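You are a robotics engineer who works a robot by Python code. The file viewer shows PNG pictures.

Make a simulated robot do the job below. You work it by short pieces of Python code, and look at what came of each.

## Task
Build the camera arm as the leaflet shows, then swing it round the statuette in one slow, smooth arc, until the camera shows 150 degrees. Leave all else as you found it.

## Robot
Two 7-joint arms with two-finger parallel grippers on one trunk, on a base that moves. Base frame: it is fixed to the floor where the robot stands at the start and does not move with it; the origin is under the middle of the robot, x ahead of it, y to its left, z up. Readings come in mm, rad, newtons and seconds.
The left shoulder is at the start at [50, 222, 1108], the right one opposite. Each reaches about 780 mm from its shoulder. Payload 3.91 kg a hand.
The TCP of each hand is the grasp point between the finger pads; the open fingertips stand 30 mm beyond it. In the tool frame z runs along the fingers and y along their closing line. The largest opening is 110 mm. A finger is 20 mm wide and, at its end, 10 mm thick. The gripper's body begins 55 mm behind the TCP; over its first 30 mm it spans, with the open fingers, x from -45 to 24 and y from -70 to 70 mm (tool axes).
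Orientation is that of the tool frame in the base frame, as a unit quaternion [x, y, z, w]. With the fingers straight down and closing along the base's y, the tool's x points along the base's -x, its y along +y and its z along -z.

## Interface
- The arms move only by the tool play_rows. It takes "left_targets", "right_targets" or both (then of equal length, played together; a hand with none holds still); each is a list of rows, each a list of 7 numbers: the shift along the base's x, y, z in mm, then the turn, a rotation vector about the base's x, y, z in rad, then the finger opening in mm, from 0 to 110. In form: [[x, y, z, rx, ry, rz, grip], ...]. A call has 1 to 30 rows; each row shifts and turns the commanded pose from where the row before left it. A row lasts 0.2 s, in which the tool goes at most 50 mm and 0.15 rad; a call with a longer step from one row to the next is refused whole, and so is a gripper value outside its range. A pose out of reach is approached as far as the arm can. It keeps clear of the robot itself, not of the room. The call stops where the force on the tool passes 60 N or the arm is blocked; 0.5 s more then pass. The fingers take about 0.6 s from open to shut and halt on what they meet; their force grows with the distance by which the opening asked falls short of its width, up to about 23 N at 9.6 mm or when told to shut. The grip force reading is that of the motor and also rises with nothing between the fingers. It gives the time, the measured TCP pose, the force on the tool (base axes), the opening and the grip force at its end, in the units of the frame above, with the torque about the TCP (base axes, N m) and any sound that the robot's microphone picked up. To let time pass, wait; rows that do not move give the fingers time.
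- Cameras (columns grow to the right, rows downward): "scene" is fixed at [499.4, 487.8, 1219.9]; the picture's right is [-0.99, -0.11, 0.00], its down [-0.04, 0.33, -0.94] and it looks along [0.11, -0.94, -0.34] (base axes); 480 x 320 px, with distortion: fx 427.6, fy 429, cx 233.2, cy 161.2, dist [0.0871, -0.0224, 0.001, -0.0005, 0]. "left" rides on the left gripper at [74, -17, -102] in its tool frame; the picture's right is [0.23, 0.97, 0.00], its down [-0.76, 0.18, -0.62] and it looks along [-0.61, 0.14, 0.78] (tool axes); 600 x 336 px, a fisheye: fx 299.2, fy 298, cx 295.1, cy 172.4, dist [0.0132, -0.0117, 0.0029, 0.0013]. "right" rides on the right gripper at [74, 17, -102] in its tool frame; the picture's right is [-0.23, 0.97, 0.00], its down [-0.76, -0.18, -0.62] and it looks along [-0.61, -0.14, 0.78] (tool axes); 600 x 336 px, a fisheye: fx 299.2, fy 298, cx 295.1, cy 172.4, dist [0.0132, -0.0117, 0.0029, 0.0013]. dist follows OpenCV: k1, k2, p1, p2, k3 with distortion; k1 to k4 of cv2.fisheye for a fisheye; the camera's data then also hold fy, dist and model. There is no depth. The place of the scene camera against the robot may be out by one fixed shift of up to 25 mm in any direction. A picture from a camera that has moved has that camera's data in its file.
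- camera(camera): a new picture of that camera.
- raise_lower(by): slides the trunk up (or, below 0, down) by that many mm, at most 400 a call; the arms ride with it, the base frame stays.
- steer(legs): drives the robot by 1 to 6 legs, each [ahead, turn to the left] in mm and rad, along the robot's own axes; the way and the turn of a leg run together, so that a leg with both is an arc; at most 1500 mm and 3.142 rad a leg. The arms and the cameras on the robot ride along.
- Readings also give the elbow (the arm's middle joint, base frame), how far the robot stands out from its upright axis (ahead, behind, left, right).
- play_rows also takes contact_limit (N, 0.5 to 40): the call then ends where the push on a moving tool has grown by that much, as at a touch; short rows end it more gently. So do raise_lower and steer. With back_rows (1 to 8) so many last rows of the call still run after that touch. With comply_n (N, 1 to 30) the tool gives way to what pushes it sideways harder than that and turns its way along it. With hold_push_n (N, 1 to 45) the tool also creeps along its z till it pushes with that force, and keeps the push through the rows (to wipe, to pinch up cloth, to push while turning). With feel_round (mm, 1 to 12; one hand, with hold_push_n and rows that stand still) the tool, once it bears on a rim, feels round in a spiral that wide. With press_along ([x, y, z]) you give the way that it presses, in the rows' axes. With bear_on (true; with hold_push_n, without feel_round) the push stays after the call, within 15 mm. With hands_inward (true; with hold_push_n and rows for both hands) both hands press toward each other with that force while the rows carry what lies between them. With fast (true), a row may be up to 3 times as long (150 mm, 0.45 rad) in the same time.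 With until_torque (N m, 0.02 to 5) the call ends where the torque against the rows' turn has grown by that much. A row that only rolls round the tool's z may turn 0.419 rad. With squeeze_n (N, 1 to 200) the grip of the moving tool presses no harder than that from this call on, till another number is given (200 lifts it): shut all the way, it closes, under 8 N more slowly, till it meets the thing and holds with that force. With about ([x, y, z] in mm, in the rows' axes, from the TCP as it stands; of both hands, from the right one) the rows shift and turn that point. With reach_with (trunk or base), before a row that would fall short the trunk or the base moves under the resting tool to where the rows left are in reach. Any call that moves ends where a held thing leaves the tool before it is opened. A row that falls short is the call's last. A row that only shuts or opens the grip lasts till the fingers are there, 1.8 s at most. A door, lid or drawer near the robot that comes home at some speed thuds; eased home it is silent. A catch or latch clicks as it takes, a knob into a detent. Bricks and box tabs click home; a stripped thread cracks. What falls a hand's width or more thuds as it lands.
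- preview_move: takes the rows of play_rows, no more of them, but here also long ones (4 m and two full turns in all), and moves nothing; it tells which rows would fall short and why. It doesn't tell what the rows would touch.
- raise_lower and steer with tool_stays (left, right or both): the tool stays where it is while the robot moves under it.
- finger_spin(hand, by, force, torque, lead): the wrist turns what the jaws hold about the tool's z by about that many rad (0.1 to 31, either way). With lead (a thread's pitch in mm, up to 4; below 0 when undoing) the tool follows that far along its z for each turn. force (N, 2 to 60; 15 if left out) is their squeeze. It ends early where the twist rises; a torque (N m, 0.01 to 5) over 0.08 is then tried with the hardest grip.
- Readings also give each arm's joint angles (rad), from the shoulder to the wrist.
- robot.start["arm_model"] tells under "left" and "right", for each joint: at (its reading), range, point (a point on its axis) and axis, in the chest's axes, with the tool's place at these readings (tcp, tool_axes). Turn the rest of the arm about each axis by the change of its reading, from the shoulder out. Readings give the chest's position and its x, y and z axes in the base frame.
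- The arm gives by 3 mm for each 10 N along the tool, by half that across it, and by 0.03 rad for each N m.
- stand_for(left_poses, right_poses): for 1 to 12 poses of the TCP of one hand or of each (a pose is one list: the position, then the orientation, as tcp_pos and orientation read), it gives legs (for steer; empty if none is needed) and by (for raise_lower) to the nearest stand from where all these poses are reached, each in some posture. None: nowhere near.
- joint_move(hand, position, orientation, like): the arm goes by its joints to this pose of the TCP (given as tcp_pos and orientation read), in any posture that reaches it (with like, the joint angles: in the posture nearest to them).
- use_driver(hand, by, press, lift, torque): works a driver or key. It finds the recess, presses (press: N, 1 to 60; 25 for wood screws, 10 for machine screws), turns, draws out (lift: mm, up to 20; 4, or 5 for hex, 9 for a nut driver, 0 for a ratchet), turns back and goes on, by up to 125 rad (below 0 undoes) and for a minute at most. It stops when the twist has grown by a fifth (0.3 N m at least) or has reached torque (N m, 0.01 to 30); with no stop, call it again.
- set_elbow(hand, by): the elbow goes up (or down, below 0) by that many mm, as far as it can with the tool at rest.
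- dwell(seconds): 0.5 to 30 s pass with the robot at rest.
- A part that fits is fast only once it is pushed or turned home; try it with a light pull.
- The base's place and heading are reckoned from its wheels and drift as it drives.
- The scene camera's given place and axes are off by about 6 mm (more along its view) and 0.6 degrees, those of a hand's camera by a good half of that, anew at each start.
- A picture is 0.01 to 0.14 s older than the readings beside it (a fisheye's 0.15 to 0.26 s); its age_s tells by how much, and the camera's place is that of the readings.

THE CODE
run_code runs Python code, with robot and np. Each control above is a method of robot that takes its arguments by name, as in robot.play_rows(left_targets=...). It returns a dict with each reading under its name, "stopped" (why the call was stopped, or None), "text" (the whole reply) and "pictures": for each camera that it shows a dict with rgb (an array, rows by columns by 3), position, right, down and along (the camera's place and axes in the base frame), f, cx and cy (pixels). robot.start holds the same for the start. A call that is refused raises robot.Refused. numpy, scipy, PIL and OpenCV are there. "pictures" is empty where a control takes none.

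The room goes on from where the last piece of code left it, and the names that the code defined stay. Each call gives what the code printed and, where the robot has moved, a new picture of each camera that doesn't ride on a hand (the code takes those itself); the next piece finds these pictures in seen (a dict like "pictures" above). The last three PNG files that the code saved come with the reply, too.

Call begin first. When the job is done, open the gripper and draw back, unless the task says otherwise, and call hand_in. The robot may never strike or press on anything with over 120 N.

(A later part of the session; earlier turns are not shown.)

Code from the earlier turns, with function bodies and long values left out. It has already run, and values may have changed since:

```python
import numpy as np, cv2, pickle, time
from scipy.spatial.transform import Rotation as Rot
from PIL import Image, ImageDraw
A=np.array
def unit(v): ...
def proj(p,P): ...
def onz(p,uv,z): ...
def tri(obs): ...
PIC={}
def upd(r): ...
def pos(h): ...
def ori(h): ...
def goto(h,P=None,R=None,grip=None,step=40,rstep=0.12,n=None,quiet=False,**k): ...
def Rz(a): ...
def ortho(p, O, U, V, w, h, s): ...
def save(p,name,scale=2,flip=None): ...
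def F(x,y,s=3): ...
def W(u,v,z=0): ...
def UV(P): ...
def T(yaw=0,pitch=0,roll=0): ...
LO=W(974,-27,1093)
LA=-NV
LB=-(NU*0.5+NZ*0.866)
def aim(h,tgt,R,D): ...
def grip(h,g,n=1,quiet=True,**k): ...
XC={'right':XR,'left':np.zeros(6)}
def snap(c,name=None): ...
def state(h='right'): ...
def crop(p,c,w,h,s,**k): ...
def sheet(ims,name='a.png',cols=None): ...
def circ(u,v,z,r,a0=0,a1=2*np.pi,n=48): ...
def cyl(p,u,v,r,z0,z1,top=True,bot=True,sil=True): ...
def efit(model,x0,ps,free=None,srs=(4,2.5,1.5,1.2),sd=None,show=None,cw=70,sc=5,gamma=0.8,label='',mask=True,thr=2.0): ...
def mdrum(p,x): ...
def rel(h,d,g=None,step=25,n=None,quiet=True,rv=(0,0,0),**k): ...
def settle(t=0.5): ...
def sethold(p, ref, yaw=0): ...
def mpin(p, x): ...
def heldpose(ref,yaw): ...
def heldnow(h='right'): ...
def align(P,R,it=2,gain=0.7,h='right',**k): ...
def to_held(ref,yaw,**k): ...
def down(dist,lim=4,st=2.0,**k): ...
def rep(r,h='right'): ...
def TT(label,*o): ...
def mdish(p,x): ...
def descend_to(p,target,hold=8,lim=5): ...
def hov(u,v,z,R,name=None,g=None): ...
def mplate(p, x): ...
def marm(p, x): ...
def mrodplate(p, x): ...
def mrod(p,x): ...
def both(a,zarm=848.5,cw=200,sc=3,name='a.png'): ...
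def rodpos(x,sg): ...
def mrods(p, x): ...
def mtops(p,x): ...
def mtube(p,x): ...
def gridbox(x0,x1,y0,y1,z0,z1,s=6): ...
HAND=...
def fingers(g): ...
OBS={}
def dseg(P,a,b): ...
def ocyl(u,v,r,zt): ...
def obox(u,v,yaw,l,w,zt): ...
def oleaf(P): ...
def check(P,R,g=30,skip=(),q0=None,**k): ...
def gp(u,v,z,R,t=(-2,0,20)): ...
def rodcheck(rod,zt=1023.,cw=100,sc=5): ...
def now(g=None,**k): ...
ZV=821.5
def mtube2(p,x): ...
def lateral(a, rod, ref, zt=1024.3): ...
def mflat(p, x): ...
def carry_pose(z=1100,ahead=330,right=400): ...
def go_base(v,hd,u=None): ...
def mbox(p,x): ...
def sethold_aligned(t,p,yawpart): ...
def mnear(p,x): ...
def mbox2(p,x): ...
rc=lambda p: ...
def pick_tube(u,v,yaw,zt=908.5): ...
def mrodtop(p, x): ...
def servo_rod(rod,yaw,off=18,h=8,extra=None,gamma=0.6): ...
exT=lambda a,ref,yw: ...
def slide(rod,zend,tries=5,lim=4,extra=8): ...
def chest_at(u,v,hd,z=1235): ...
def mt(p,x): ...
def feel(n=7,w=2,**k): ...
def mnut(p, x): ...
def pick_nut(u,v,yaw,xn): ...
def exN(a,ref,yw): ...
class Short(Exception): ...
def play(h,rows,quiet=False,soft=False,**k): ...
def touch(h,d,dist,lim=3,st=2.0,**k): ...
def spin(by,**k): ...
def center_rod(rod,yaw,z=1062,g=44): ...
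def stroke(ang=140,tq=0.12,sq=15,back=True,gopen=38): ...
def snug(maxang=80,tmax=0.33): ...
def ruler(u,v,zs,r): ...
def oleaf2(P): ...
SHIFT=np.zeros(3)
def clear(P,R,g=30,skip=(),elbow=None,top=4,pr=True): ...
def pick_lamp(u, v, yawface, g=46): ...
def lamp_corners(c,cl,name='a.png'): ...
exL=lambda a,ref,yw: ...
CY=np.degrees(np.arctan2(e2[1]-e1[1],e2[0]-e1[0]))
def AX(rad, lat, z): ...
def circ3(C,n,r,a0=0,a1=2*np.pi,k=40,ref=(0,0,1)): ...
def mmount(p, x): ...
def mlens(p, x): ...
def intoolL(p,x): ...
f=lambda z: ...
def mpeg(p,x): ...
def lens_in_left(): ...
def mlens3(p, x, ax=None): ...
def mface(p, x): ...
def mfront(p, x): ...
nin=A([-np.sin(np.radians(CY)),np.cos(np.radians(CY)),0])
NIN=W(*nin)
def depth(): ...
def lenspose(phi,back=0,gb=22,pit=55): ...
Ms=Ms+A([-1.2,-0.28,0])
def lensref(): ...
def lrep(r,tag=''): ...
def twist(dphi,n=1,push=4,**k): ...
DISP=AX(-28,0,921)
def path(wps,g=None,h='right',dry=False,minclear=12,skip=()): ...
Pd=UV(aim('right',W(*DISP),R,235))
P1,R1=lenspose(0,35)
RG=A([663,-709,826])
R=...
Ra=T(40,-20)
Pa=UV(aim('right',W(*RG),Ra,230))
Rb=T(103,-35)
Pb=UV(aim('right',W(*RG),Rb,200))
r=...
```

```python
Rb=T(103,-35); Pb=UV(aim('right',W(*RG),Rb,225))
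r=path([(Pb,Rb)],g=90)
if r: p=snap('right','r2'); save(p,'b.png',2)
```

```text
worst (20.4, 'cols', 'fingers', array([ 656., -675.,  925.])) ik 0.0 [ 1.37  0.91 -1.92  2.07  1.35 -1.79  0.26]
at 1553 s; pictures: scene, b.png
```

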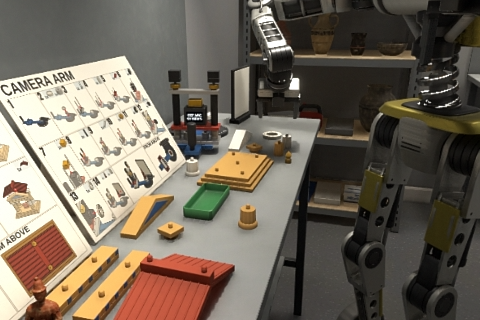

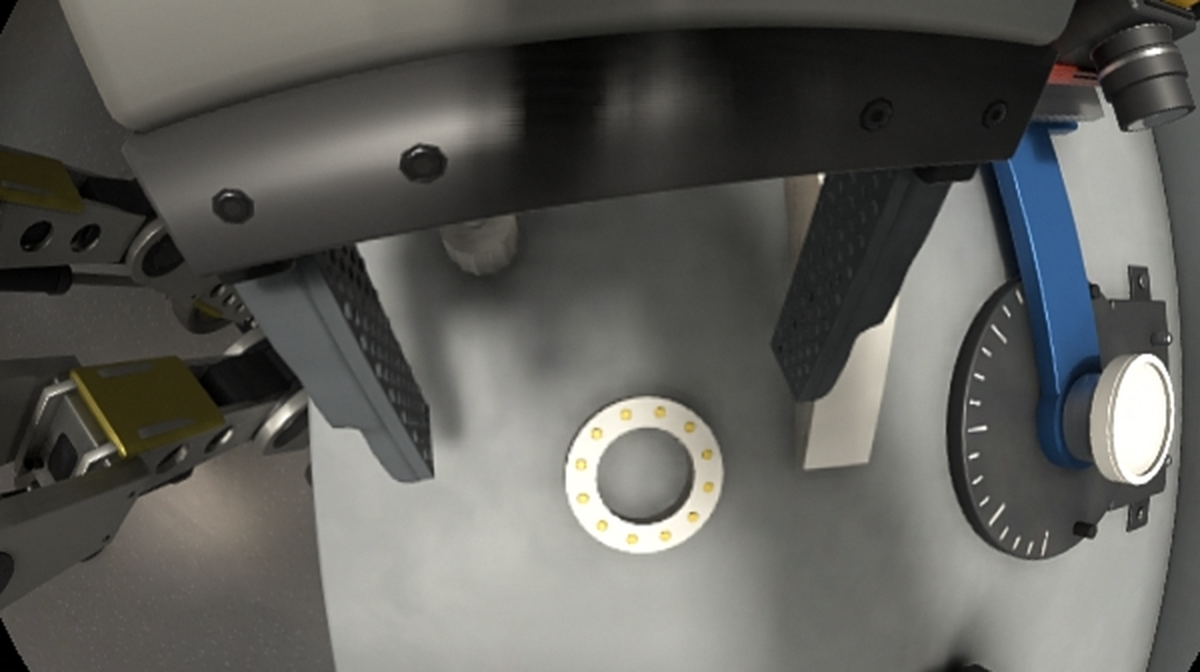

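```python
def mring(p,x): return [circ(x[0],x[1],x[2],x[3]),circ(x[0],x[1],x[2],x[4])]
def mring2(p,x): return cyl(p,x[0],x[1],x[3],ZV,x[2],sil=False)+[circ(x[0],x[1],x[2],x[4])]
def px(p,x,y,s=2): return A([599.5-(x/s),335.5-(y/s)])
for n,c in [('r1',(634,457)),('r2',(644,474)),('d1',(1020,440))]:
    print(n,UV(onz(PIC[n],px(PIC[n],*c),831)))
```

```text
r1 [ 669.897 -711.694  831.   ]
r2 [ 670.247 -710.113  831.   ]
d1 [ 673.264 -708.519  831.   ]
at 1553 s; pictures: none, as the robot has not moved
```

```python
sh=[]
x=efit(mring2,[670,-711,831,29,18],[PIC['r1'],PIC['r2'],PIC['d1']],show=sh,cw=100,sc=5)
sheet(sh,'a.png',3)
for n in ('r1','r2','d1'): efit(mring2,x,[PIC[n]],free=[0,1,3,4],label=n)
XR=x
print('col white',UV(onz(PIC['r1'],F(330,482,2),ZV+47)),'base',UV(onz(PIC['r2'],F(480,250,2),ZV)))
for c in [(806,468),(868,463)]: print('gable end',UV(onz(PIC['r2'],F(*c,2),ZV+8)))
```

```text
[ 671.13 -711.27  830.67   29.11   17.98] med 0.22
r1 [ 670.34 -712.02  830.67   29.19   18.2 ] med 0.16
r2 [ 671.16 -711.17  830.67   29.11   18.06] med 0.12
d1 [ 671.44 -711.37  830.67   29.26   17.67] med 0.09
col white [ 608.832 -630.726  868.5  ] base [ 607.71  -629.918  821.5  ]
gable end [ 735.128 -709.358  829.5  ]
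gable end [ 763.984 -708.57   829.5  ]
at 1553 s; pictures: a.png
```

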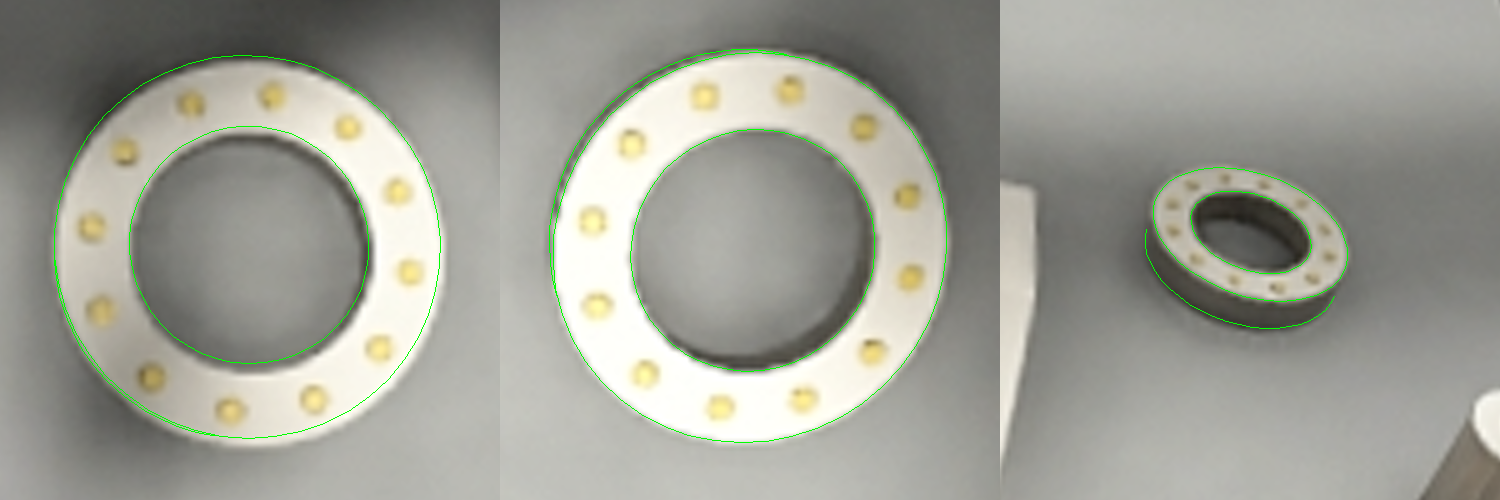

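```python
print({k:(v.min(0),v.max(0)) for k,v in HAND.items()})
d1=PIC['d1']
for nm,c,z in [('g1',(840,615),ZV),('g2',(893,629),ZV),('g1t',(841,609),ZV+8),('g2t',(897,621),ZV+8),('g3t',(893,415),ZV+8),('g4t',(935,421),ZV+8),('cap',(988,597),ZV+18),('colY',(1128,610),ZV+52),('colW',(1130,511),ZV+52)]:
    print(nm,UV(onz(d1,F(*c,2),z)).round(1))
print(UV(tri([(d1,F(1130,511,2)),(PIC['r1'],F(327,481,2))])[0]), UV(tri([(d1,F(1128,610,2)),(PIC['r1'],F(197,360,2))])[0]))
```

```text
{'body': (array([-45., -70., -85.]), array([ 24.,  70., -55.])), 'body2': (array([ -47.,  -48., -125.]), array([ 40.,  48., -85.])), 'wrist': (array([ -49.838,  -49.959, -240.   ]), array([  50.   ,   49.959, -128.   ])), 'cam': (array([  52.403,   -6.459, -139.493]), array([113.202,  44.565, -87.184])), 'bracket': (array([  40.,   -5., -140.]), array([  90.,   35., -118.]))}
g1 [ 755.1 -540.6  821.5]
g2 [ 727.4 -541.7  821.5]
g1t [ 755.3 -538.4  829.5]
g2t [ 727.1 -541.   829.5]
g3t [ 765.3 -706.5  829.5]
g4t [ 735.4 -710.7  829.5]
cap [ 686.4 -561.5  839.5]
colY [ 626.3 -541.3  873.5]
colW [ 620.2 -606.8  873.5]
[ 608.765 -626.361  857.917] [ 615.446 -555.43   858.306]
at 1553 s; pictures: none, as the robot has not moved
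```

```python
def now_obs(f): 
    S=SHIFT.copy(); return lambda P: f(P+S)
def ogable(u,v,yaw):
    def f(P):
        c,s=np.cos(np.radians(yaw)),np.sin(np.radians(yaw)); a=(P[:,0]-u)*c+(P[:,1]-v)*s; b=-(P[:,0]-u)*s+(P[:,1]-v)*c
        zt=860-np.minimum(abs(a),86)/86*30
        return np.sqrt(np.maximum(abs(a)-86,0)**2+np.maximum(abs(b)-16,0)**2+np.maximum(P[:,2]-zt,0)**2*0.88)
    return f
OBS['gable']=now_obs(ogable(745.5,-624.5,93))
OBS['cols']=now_obs(lambda P: np.minimum(ocyl(608.5,-628,13,862)(P),ocyl(615.5,-556,13,862)(P)))
OBS['cap']=now_obs(obox(686,-562,45,34,34,842))
OBS.pop('column',None)
def ringpick(yaw,dz=0,c=None):
    c=XR[:2] if c is None else c
    R=T(yaw,-35)
    # lowest finger corner (x=-10, z=30 in the tool frame) 2 mm over the table; the ring's middle plane runs 1.5 mm behind it
    corner=W(c[0],c[1],822.0+dz)+T(yaw,0).apply([-1.0,0,0])*(-0.0)
    return corner-R.apply([-10,0,30]),R
for yw in (-30,-15,0,20,40,80,103,125):
    P,R=ringpick(yw); print(yw,UV(P).round(),end=' '); check(P,R,76,skip=('table',))
P,R=ringpick(0); print([UV(P+R.apply([sx,0,30])).round(1) for sx in (-10,10)])
```

```text
-30 [ 679. -716.  852.] ik 0.0 [ 0.95  1.46 -1.71  1.74  2.12 -0.92  1.19] elbow [ 677. -959. 1204.] [(0.0, 'screen', 'wrist'), (18.6, 'gable', 'fingers'), (65.4, 'dish', 'body'), (66.5, 'cols', 'fingers')]
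-15 [ 680. -714.  852.] ik 0.0 [ 0.99  1.38 -1.7   1.69  2.04 -1.08  1.06] elbow [ 687. -941. 1193.] [(16.6, 'screen', 'forearm'), (24.0, 'gable', 'body'), (54.6, 'cols', 'fingers'), (68.1, 'dish', 'body2')]
0 [ 680. -711.  852.] ik 0.0 [ 1.03  1.3  -1.71  1.65  1.95 -1.22  0.94] elbow [ 697. -921. 1184.] [(16.4, 'gable', 'body'), (32.9, 'screen', 'forearm'), (45.2, 'cols', 'fingers'), (71.4, 'foot', 'body')]
20 [ 680. -708.  852.] ik 0.0 [ 1.08  1.2  -1.74  1.63  1.83 -1.37  0.77] elbow [ 707. -894. 1175.] [(13.4, 'gable', 'body'), (40.5, 'cols', 'fingers'), (55.8, 'cap', 'body'), (56.1, 'screen', 'forearm')]
40 [ 678. -705.  852.] ik 0.0 [ 1.13  1.12 -1.78  1.66  1.69 -1.47  0.62] elbow [ 715. -870. 1170.] [(19.7, 'lampN', 'wrist'), (21.3, 'gable', 'body'), (31.1, 'nutN', 'wrist'), (33.8, 'bar', 'wrist')]
80 [ 673. -702.  852.] ik 0.0 [ 1.2   1.   -1.9   1.81  1.38 -1.59  0.32] elbow [ 722. -834. 1166.] [(9.6, 'cols', 'body'), (14.6, 'gable', 'fingers'), (38.5, 'lampN', 'wrist'), (50.2, 'nutN', 'wrist')]
103 [ 669. -702.  852.] ik 0.0 [ 1.22  0.96 -1.99  1.95  1.17 -1.63  0.15] elbow [ 724. -824. 1166.] [(10.8, 'cols', 'body'), (13.4, 'gable', 'fingers'), (50.8, 'cap', 'body'), (81.3, 'red', 'body')]
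125 [ 666. -704.  852.] ik 0.0 [ 1.24  0.96 -2.08  2.08  0.93 -1.64 -0.02] elbow [ 724. -823. 1167.] [(13.4, 'gable', 'fingers'), (16.7, 'cols', 'body'), (36.7, 'cap', 'body'), (111.4, 'red', 'body')]
[array([ 671.1, -711.3,  822. ]), array([ 654.7, -711.3,  833.5])]
at 1553 s; pictures: none, as the robot has not moved
```

```python
P,R=ringpick(0,40)
r=path([((672,-695,935),T(50,-30)),(UV(P)+[0,0,30],R),(UV(P),R)],g=78)
if r:
    align(P,R); settle(); p=snap('right','r3'); sh=[]
    x=efit(mring2,XR,[p],free=[0,1,3,4],show=sh,cw=140,sc=4); print(UV(p['tcp']),UV(P)); save(p,'a.png',2); sheet(sh,'b.png',1)
```

```text
worst (42.0, 'table', 'fingers', array([ 680., -711.,  892.])) ik 0.0 [ 1.19  1.37 -1.78  1.75  1.97 -1.29  0.99]
Traceback (most recent call last):
  File "code26", line 56, in efit
    MK=[gripmask(p) if (mask and p.get('hand')=='right') else np.full(p['rgb'].shape[:2],255) for p in ps]
        ~~~~~~~~^^^
  File "code26", line 47, in gripmask
    q=intool(PIC['g110'],XR); g=p['gap']/2
  File "code21", line 16, in intool
    return corr(dict(p,position=A([74,17,-102.]),right=RR[:,0],down=RR[:,1],along=RR[:,2]),x)
  File "code20", line 39, in corr
    Rc=camR(p); R2=Rc@Rot.from_rotvec(x[3:6]/1000).as_matrix()
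                      ~~~~~~~~~~~~~~~^^^^^^^^^^^^^
ValueError: Expected `rot_vec` to have shape (3,) or (N, 3), got (2,)
at 1561 s; pictures: scene
```

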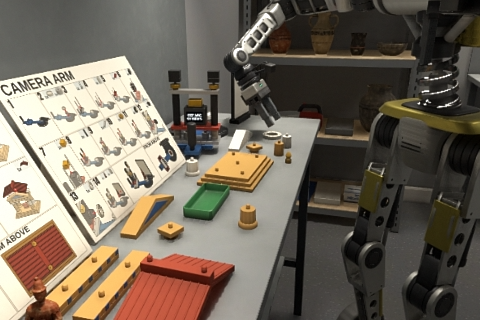

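```python
RING=XR.copy(); XR=XC['right']; print(XC, RING)
def ringpick(yaw,dz=0,c=None):
    c=RING[:2] if c is None else c
    R=T(yaw,-35); corner=W(c[0],c[1],822.0+dz)+Rz(yaw-7.7).apply([1.0,0,0])
    return corner-R.apply([-10,0,30]),R
sh=[]; p=PIC['r3']
x=efit(mring2,RING,[p],free=[0,1,3,4],show=sh,cw=140,sc=4); print(UV(p['tcp']),UV(P)); save(p,'a.png',2); sheet(sh,'b.png',1)
```

```text
{'right': array([ 1.392, -1.519,  4.059,  2.34 ,  1.035, -2.338]), 'left': array([ 1.171, -1.528,  6.242,  0.   ,  0.   ,  0.   ])} [ 671.125 -711.268  830.669   29.11    17.983]
 [ 671.23 -711.47  830.67   29.14   18.11] med 0.17
[ 679.991 -711.08   892.995] [ 680.141 -711.268  892.31 ]
at 1561 s; pictures: a.png, b.png
```

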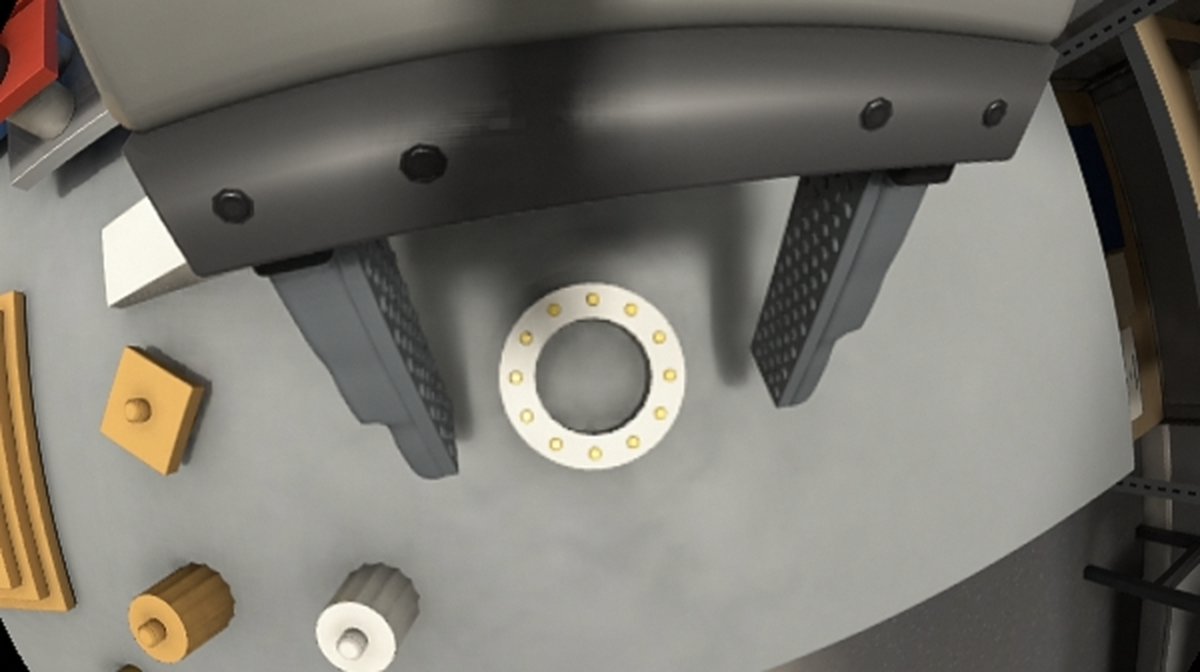

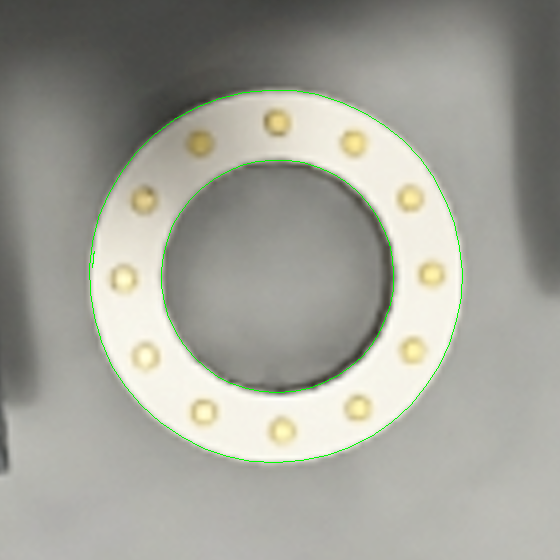

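```python
P,R=ringpick(0,6,c=x[:2]); goto('right',P,R,quiet=True,step=15); settle()
r=down(12,lim=2.5,st=1.0)
print('corner',UV(pos('right')+ori('right').apply([-10,0,30])))
rel('right',[0,0,1.3]); r=settle(); rep(r)
r=grip('right',0,3,squeeze_n=20); r=settle(); rep(r)
p=snap('right','r4'); sh=[]
x=efit(mring2,RING,[p],free=[0,1,2],show=sh,cw=160,sc=4); save(p,'a.png',2); sheet(sh,'b.png',1)
print('corner',UV(p['tcp']+p['R'].apply([-10,0,30])))
```

```text
held [ 671.246 -710.72   810.15 ] -16.8 [ 1.    -0.004] tcp z 851.3 F [-0.2  0.5  0.2] T [-0.01  0.01  0.01] gap 78.1 STOP
  > stopped in row 11 (right hand): the force on the tool changed by as much as was asked
corner [ 673.91  -710.83   820.952]
held [ 670.936 -710.662  810.45 ] -16.8 [ 1.    -0.004] tcp z 851.6 F [ 1.2 -1.3 -0.5] T [-0.02 -0.03 -0.01] gap 78.1 
held [ 670.949 -710.761  810.35 ] -16.8 [ 1.    -0.004] tcp z 851.5 F [0.3 0.2 0.4] T [0.02 0.   0.  ] gap 56.0 
 [ 670.91 -711.91  831.48   29.11   17.98] med 0.27
corner [ 673.633 -711.89   821.179]
at 1568 s; pictures: scene, a.png, b.png
```

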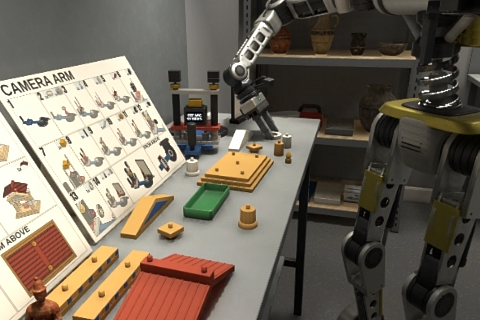

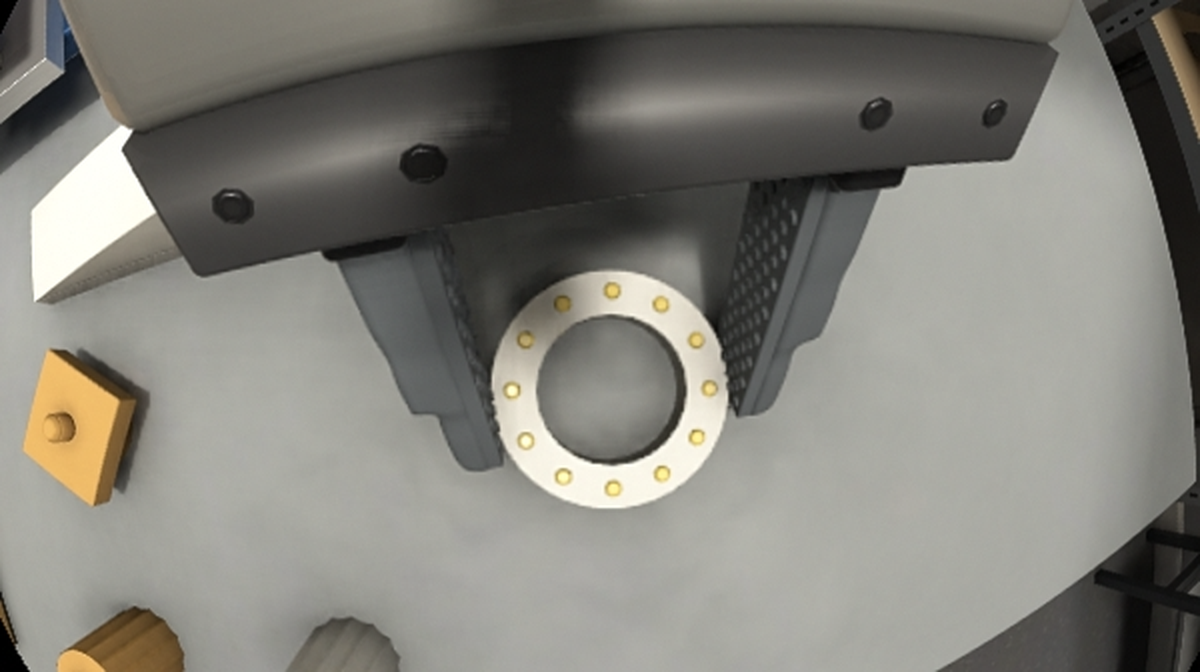

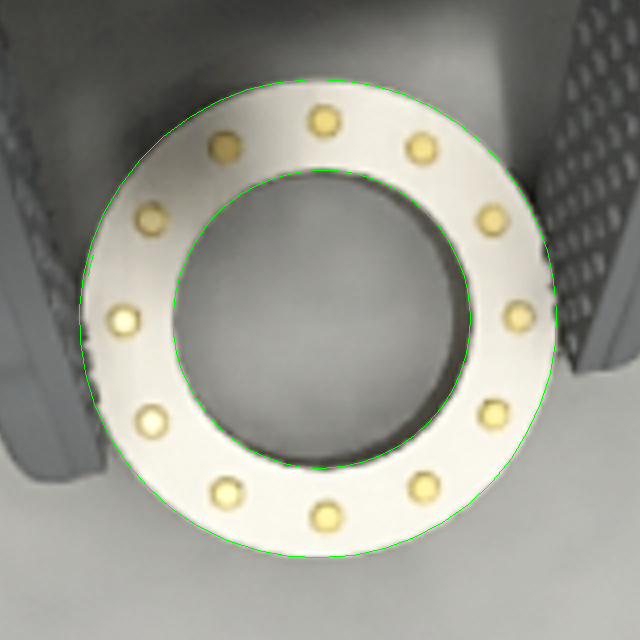

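```python
p=PIC['r4']; RT=p['R'].inv().apply(W(x[0],x[1],x[2])-p['tcp']); RA=p['R'].inv().apply([0,0,-1.]); print(RT,RA)
rel('right',[0,0,30],step=10); r=settle()
p=snap('right','r5')
def mringT(p,x): # ring top centre in the tool frame, in picture p
    C=UV(p['tcp']+p['R'].apply(x[:3])); a=UV(p['R'].apply(Rot.from_rotvec([0,np.radians(x[3]),0]).apply(RA))); rf=UV(p['R'].apply([0,1,0]))
    return [circ3(C,a,29.11,ref=rf),circ3(C,a,18.0,ref=rf)]
xt=efit(mringT,list(RT)+[0],[p],free=[0,1,2])
print(np.abs(p['rgb'][105:190,240:350].astype(int)-PIC['r4']['rgb'][105:190,240:350]).mean())
save(p,'a.png',2)
def ringpose(back,c=None,yaw=None):
    # back: distance of the ring's LED face ahead of the lens' front face
    c=Ms-nin*32.2 if c is None else c
    R0=T((CY if yaw is None else yaw)+90,55); n_=R0.apply(unit([-np.sin(np.radians(35)),0,np.cos(np.radians(35))]))
    a=R0.apply(RA); R=Rot.from_rotvec(np.cross(a,n_))*R0
    return W(*c)-n_*back-R.apply(RT),R
P,R=ringpose(35); print(UV(P)); check(P,R,56)
P,R=ringpose(0); print(UV(P)); check(P,R,56)
```

```text
[-1.886 -0.036 23.088] [-0.57   0.001  0.822]
 [-1.92 -0.17 23.18  0.  ] med 0.18
20.330124777183602
[ 868.427 -625.297  933.212]
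ik 0.0 [ 1.04  1.3  -1.57  1.2   2.81 -0.93 -1.82] elbow [ 698. -919. 1186.] [(30.1, 'screen', 'forearm'), (31.7, 'dish', 'cam'), (50.6, 'cam', 'fingers'), (52.4, 'red', 'fingers')]
[ 860.449 -591.218  933.212]
ik 0.0 [ 1.    1.25 -1.48  1.23  2.72 -0.86 -1.73] elbow [ 702. -908. 1177.] [(15.7, 'cam', 'fingers'), (19.8, 'lampF', 'fingers'), (20.7, 'dish', 'cam'), (21.5, 'lampN', 'fingers')]
at 1570 s; pictures: scene, a.png
```

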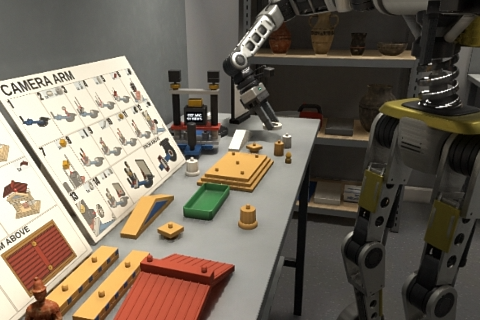

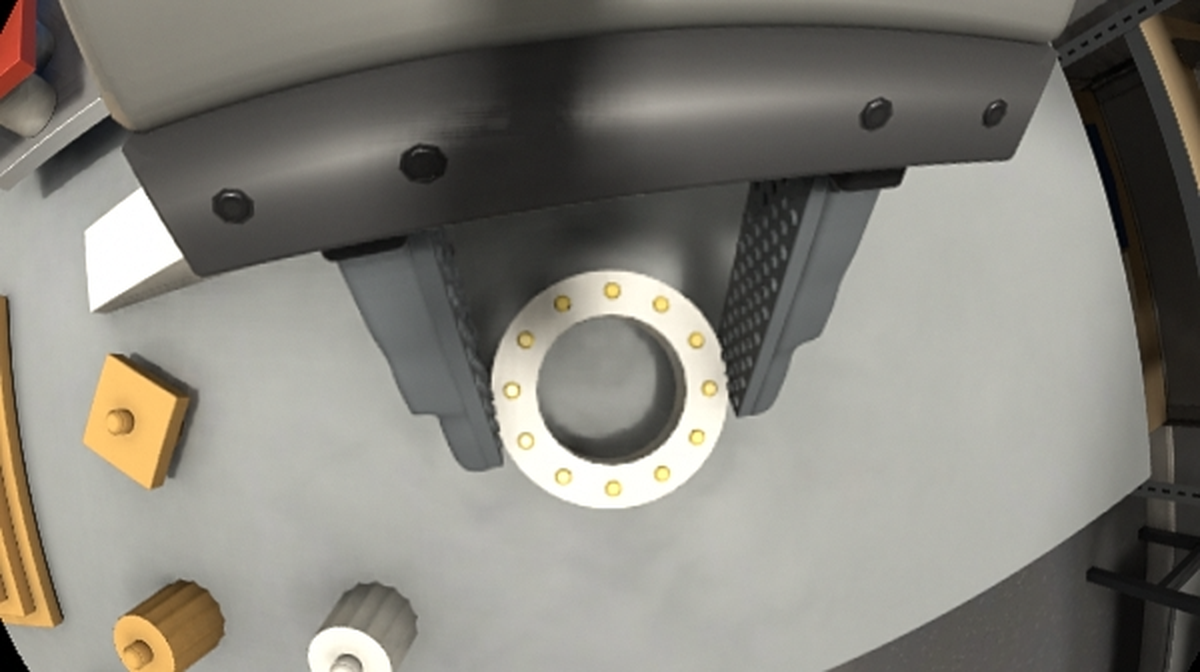

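```python
P,R=ringpose(35); Pu=UV(P)
r=path([((690,-700,970),T(10,-25)),((760,-660,1010),T(60,15)),((830,-635,990),T(95,45)),(Pu+[0,0,25],R),(Pu,R)],minclear=14)
if r:
    align(P,R); settle(); p=snap('right','r6'); save(p,'a.png',2); state()
    xt=efit(mringT,list(RT)+[0],[p],free=[0,1,2])
```

```text
worst (14.1, 'screen', 'cam', array([ 820., -639.,  993.])) ik 0.1 [ 1.06  1.3  -1.61  1.2   2.82 -0.92 -1.83]
uvz [ 868.843 -624.014  934.1  ] q [ 1.019  1.3   -1.545  1.203  2.791 -0.923 -1.813] elbow [ 699.35  -919.084 1184.9  ] chest z 1235.7
 [-1.85 -0.22 23.35  0.  ] med 0.19
at 1580 s; pictures: scene, a.png
```

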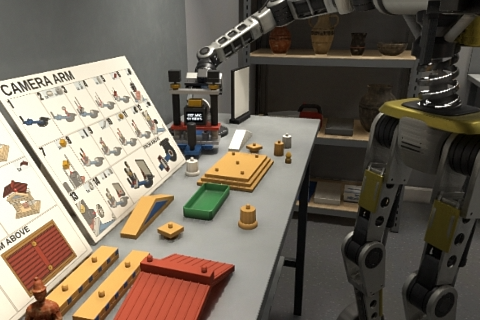

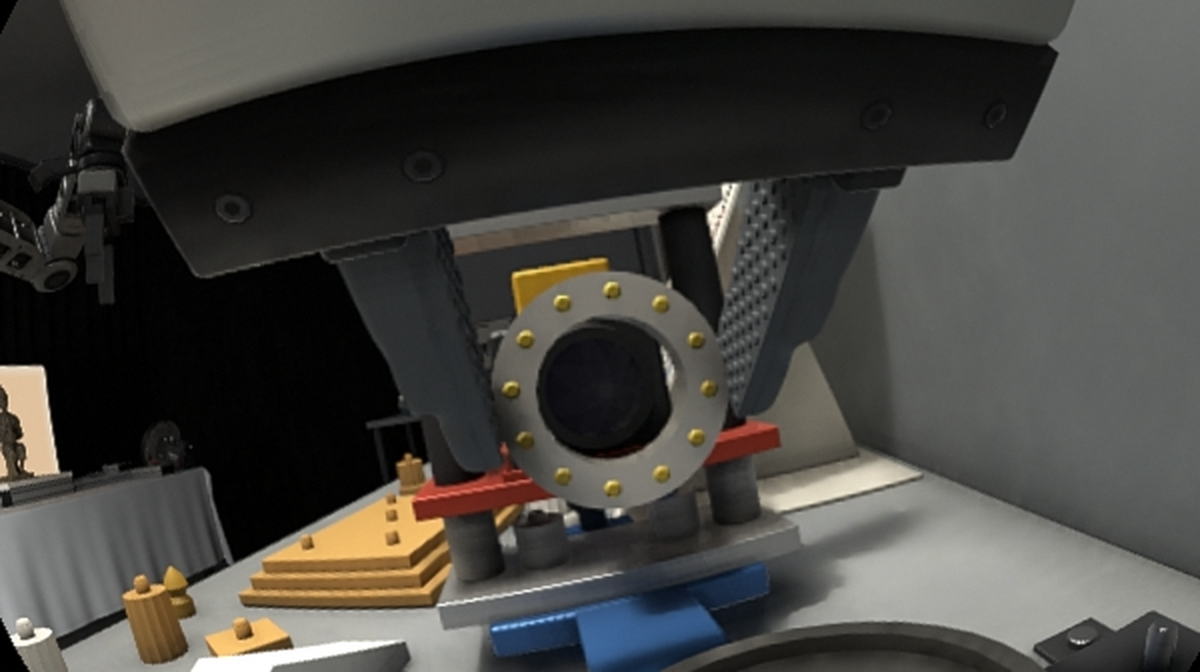

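```python
def mlf(p,x): # lens front centre u v z, r glass, r front
    return [circ3(x[:3],nin,x[3]),circ3(x[:3],nin,x[4])]
def enh(p,lo=0,hi=80):
    q=dict(p); q['rgb']=np.clip((p['rgb'].astype(float)-lo)/(hi-lo)*255,0,255).astype(np.uint8); return q
c0=Ms-nin*32.2; print(c0)
sh=[]
for n in ('l0','l4','r6'):
    q=enh(PIC[n]); sh.append(crop(q,proj(q,W(*c0)[None])[0],100,100,5,lines=mlf(q,list(c0)+[14,18])))
for n in ('l0','l4','r6'):
    q=enh(PIC[n]); sh.append(crop(q,proj(q,W(*c0)[None])[0],100,100,5))
sheet(sh,'a.png',3)
```

```text
[ 855.934 -571.689  921.6  ]
at 1580 s; pictures: a.png
```

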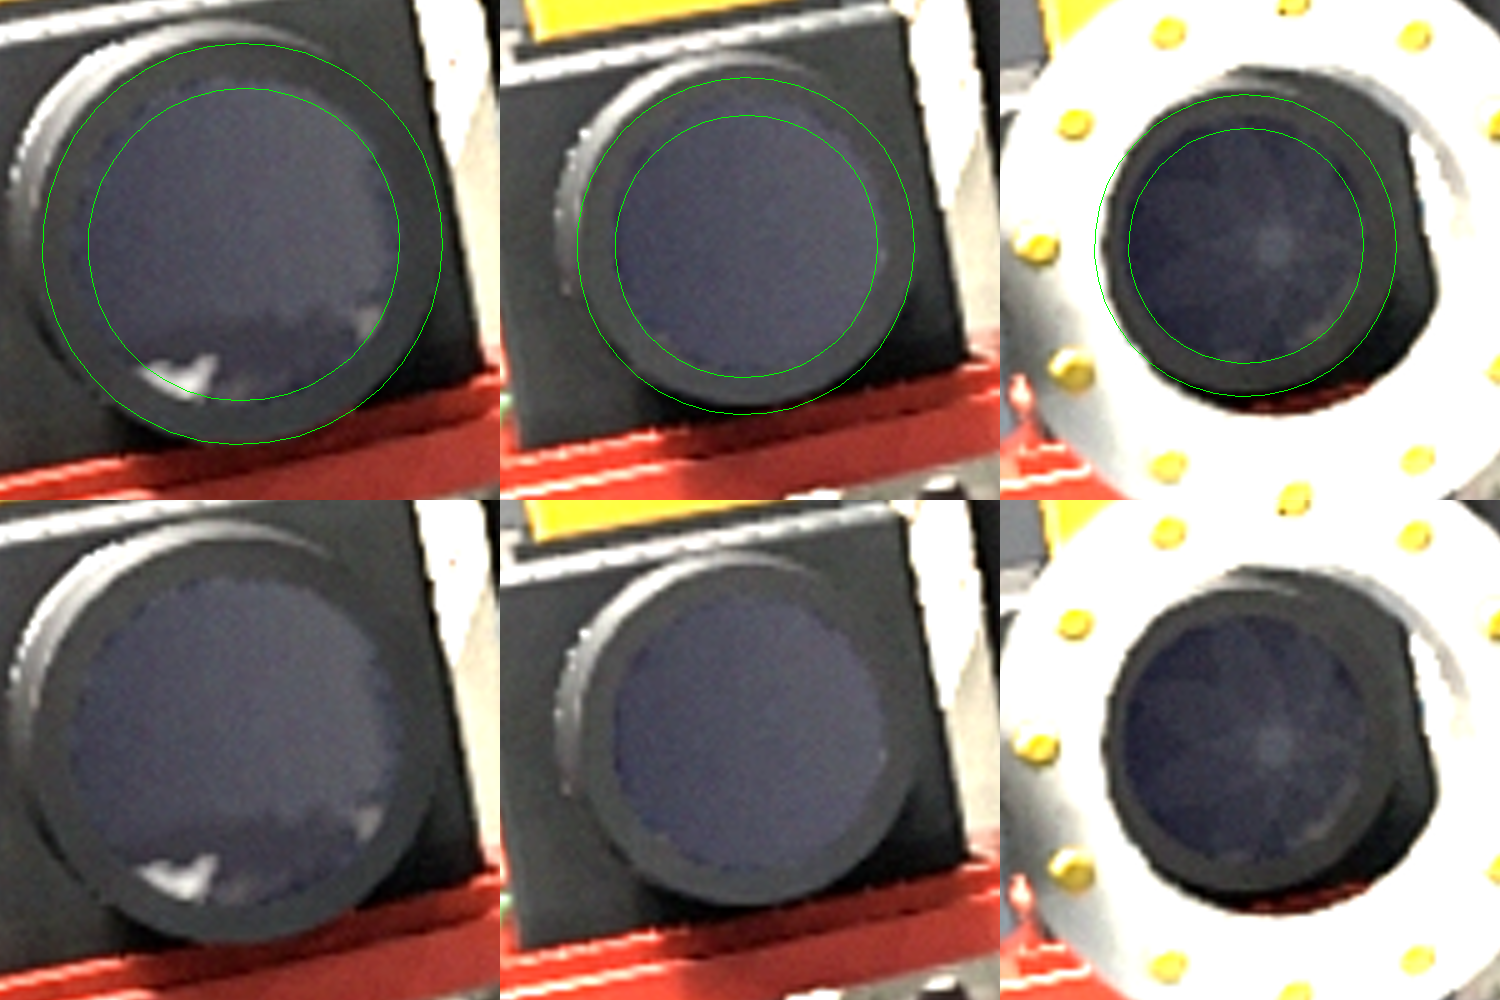

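```python
def lensfit(p,c,show=None):
    q=enh(p,0,110); a=A([nin[1],-nin[0],0])
    m=lambda p,x:[circ3(c+a*x[0]+A([0,0,x[1]]),nin,x[2])]
    x=efit(m,[0,0,14.7],[q],srs=(2.5,1.5,1.2),sd=[2,2,0.3],show=show,cw=90,mask=False,thr=1.0)
    return c+a*x[0]+A([0,0,x[1]])
def ringoff(p,c):
    C=UV(p['tcp']+p['R'].apply(RT)); a=UV(p['R'].apply(RA)); d=c-C
    print('lens - ring: along %.1f'%(d@a),'across',(d-a*(d@a)).round(2),'axis err deg',np.degrees(np.cross(a,nin)).round(2)); return d-a*(d@a),d@a
sh=[]
for n in ('l4','r6'): c1=lensfit(PIC[n],c0,sh); print(c1)
RT=A([-1.87,-0.2,23.25])
ringoff(PIC['r6'],c1)
P,R=ringpose(16,c1); align(P,R,step=10); settle(); p=snap('right','r7')
c2=lensfit(p,c1,sh); print(c2); off,al=ringoff(p,c2); sheet(sh,'a.png',3)
```

```text
[ 0.27  1.12 14.57] med 0.22
[ 856.197 -571.628  922.718]
 [ 0.08  0.9  14.65] med 0.2
[ 856.012 -571.671  922.504]
lens - ring: along 34.3 across [-0.75 -0.18 -0.11] axis err deg [0.08 0.02 0.  ]
 [-0.74 -0.52 14.44] med 0.31
[ 855.292 -571.839  921.98 ]
lens - ring: along 17.4 across [-0.13 -0.03 -0.96] axis err deg [-0.16 -0.04 -0.04]
at 1584 s; pictures: scene, a.png
```

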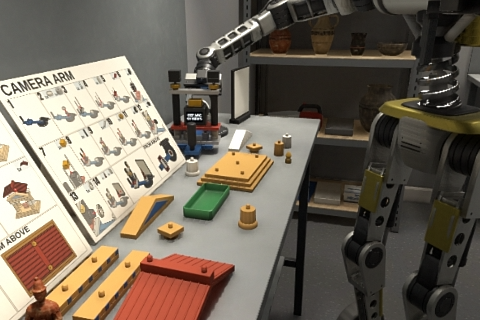

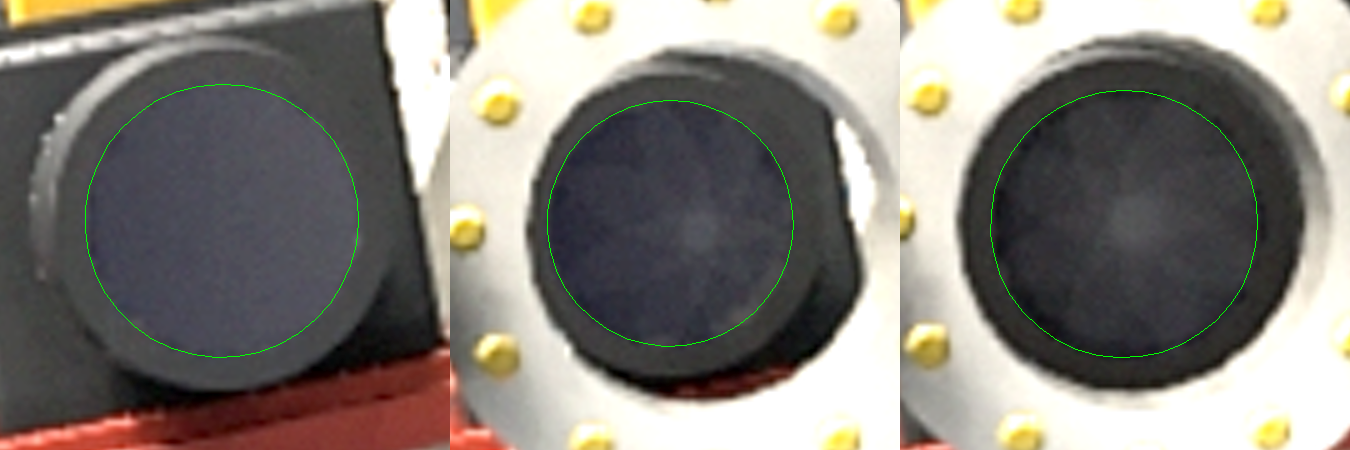

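```python
def rrep(r,tag=''):
    C=UV(pos('right')+ori('right').apply(RT)); d=c2-C
    ex=[l[:200] for l in r['text'].split('\n') if not any(l.startswith(x) for x in ['left_','right_','clock','trunk travel','robot x','stands out','chest','right joints allow','left joints allow'])]
    print(tag,'along %.1f'%(d@nin),(d-nin*(d@nin)).round(1),'F',UV(r['right_wrist_force']).round(1),'Fax %.1f'%(A(r['right_wrist_force'])@NIN),'T',UV(r['right_torque']).round(2),ex)
rel('right',W(*off)+NIN*4,n=2); settle(); p=snap('right','r8'); sh=[]
c2=lensfit(p,c2,sh); off,al=ringoff(p,c2)
rel('right',W(*off)*0.8); settle()
r=upd(robot.play_rows(right_targets=[list(map(float,NIN*1.0))+[0,0,0,0]]*16,contact_limit=2.5)); rrep(r)
r=settle(); rrep(r); p=snap('right','r9'); c3=lensfit(p,c2,sh); ringoff(p,c3); xt=efit(mringT,list(RT)+[0],[p],free=[0,1,2,3],show=sh,cw=150,sc=3); sheet(sh,'a.png',3)
```

```text
[-0.11  0.89 14.72] med 0.16
lens - ring: along 12.4 across [0.43 0.1  0.76] axis err deg [-0.15 -0.04 -0.03]
 along 2.4 [-0.6 -0.2  1.1] F [-0.6 -1.6  1. ] Fax -1.4 T [-0.01  0.02  0.08] ['heard: snap', "stopped in row 14 (right hand): the force on the tool changed by as much as was asked; the commanded pose now lies on the row's line, as far along as the tool got"]
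 along 2.4 [-0.6 -0.2  1.1] F [ 0.  -1.6  1. ] Fax -1.6 T [ 0.02 -0.01  0.04] []
 [ 0.32  0.48 14.57] med 0.16
lens - ring: along 1.1 across [ 0.11  0.03 -0.2 ] axis err deg [-0.18 -0.04 -0.2 ]
 [-2.02 -0.15 23.53  1.03] med 0.16
at 1590 s; pictures: scene, a.png
```

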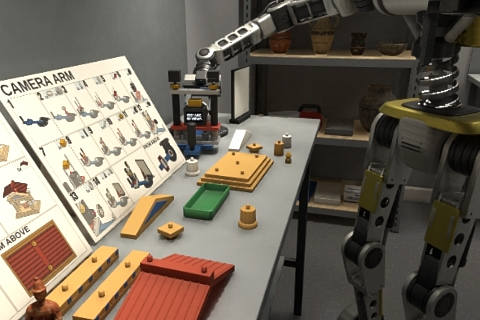

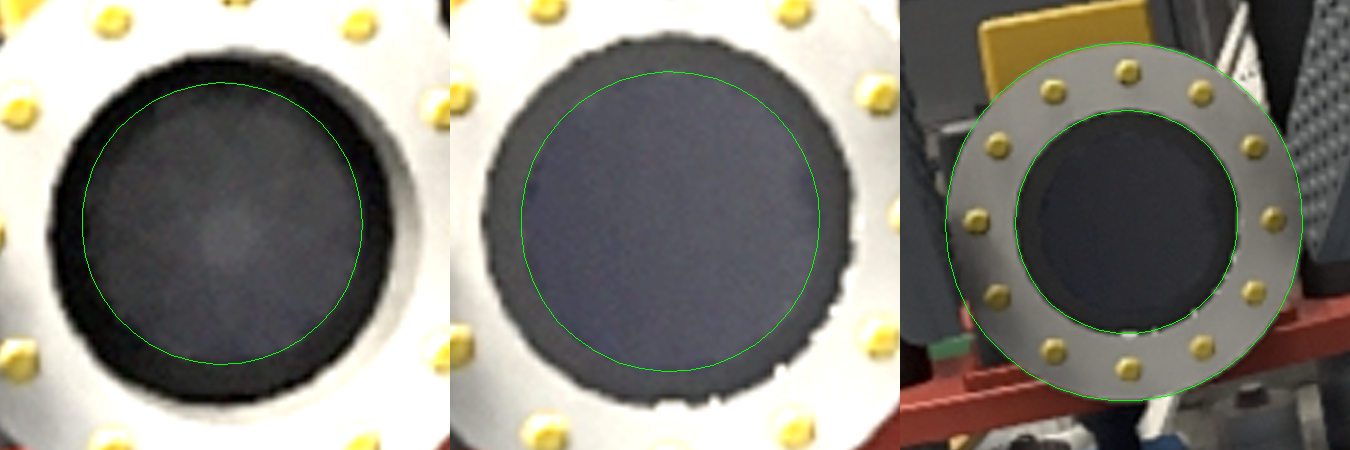

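```python
r=rel('right',-NIN*1.6,n=3); r=settle(); rrep(r,'pull')
r=rel('right',NIN*1.0,n=2); r=settle(); rrep(r,'back')
r=grip('right',76,3); rrep(r,'open')
r=rel('right',-NIN*28,step=10); r=settle(); rrep(r)
p=snap('right','r10'); save(p,'a.png',2)
```

```text
pull along 2.5 [-0.7 -0.2  1.1] F [0.3 2.2 1.2] Fax 2.0 T [ 0.02 -0.05  0.05] []
back along 2.4 [-0.7 -0.2  1.2] F [0.  0.5 2.5] Fax 0.5 T [ 0.06 -0.    0.  ] []
open along 1.2 [1.1 0.3 2.2] F [-0.4  0.3  0.6] Fax 0.4 T [ 0.01 -0.01  0.  ] []
 along 28.9 [-1.1 -0.3  1.9] F [ 0.8 -0.9 -0.7] Fax -1.1 T [-0.04 -0.01 -0.02] []
at 1595 s; pictures: scene, a.png
```

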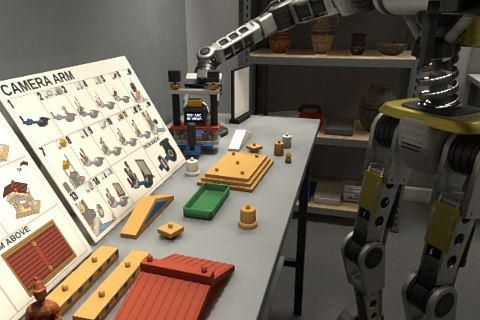

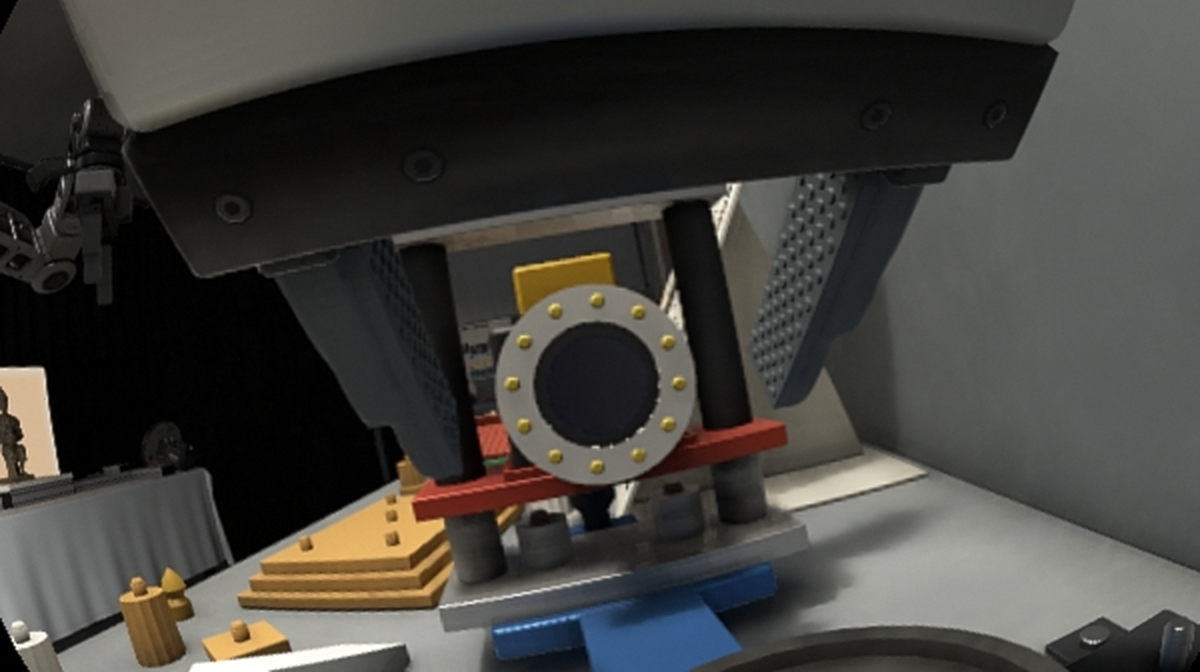

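```python
OBS['ring']=now_obs(obox(*(Ms-nin*20)[:2],CY,60,34,952))
r=path([((850,-632,1010),T(100,48)),((815,-635,1075),T(85,30)),((790,-680,1100),T(60,10))],g=76)
print(LO,LA,LB); print([k for k in PIC.keys()][:80])
```

```text
worst (16.8, 'ring', 'fingers', array([ 864., -622.,  948.])) ik 0.1 [ 1.21  1.55 -1.03  2.01  1.6  -1.56  0.21]
[ 961.6   -157.259 1093.   ] [-0.134 -0.991 -0.   ] [-0.495  0.067 -0.866]
['s0', 'l0', 'r0', 'r1', 'r2', 'r3', 'l1', 'r4', 'r5', 'r6', 'lf0', 'c05', 'c04', 'c03', 'c02', 'c01', 'c00', 'c15', 'c14', 'c13', 'c12', 'c11', 'c10', 'c240', 'c2108', 'c2208', 'c2345', 'cal0', 'cal1', 'cal2', 'cal3', 'cal4', 'cal5', 'cal6', 'cal7', 'cal8', 'cal9', 'cal10', 'cal11', 'g110', 'g70', 'g30', 'g0', 't1', 't2', 'L0', 'L1', 'L2', 'd0', 'd1', 'd2', 'd3', 'd4', 'R0', 'P0', 'P1', 'P2', 'S0', 'S1', 'S2', 'D0', 'D1', 'D2', 'RP0', 'RP1', 'RP2', 'C0', 'C1', 'C2', 'E0', 'E1', 'E2', 'F0', 'F1', 'G0', 'G1', 'H0', 'Q0', 'Q1', 'Q2']
at 1599 s; pictures: scene
```

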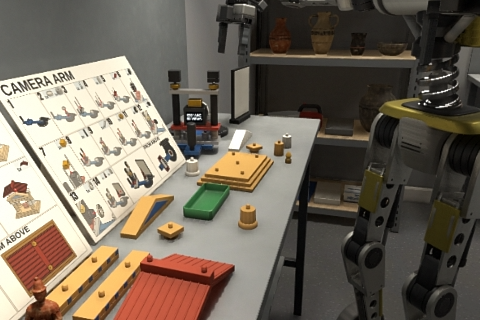

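```python
ims=[]
for n,a0,w in (('c2108',60,130),('c2208',140,150),('c2345',270,150)):
    im=ortho(PIC[n],LO+LA*a0+LB*195,LA,LB,w,115,7); ims.append(im); print(im.shape)
Image.fromarray(np.hstack(ims[:1])).save('a.png'); Image.fromarray(ims[1]).save('b.png'); Image.fromarray(ims[2]).save('c.png')
```

```text
(805, 910, 3)
(805, 1050, 3)
(805, 1050, 3)
at 1599 s; pictures: a.png, b.png, c.png
```

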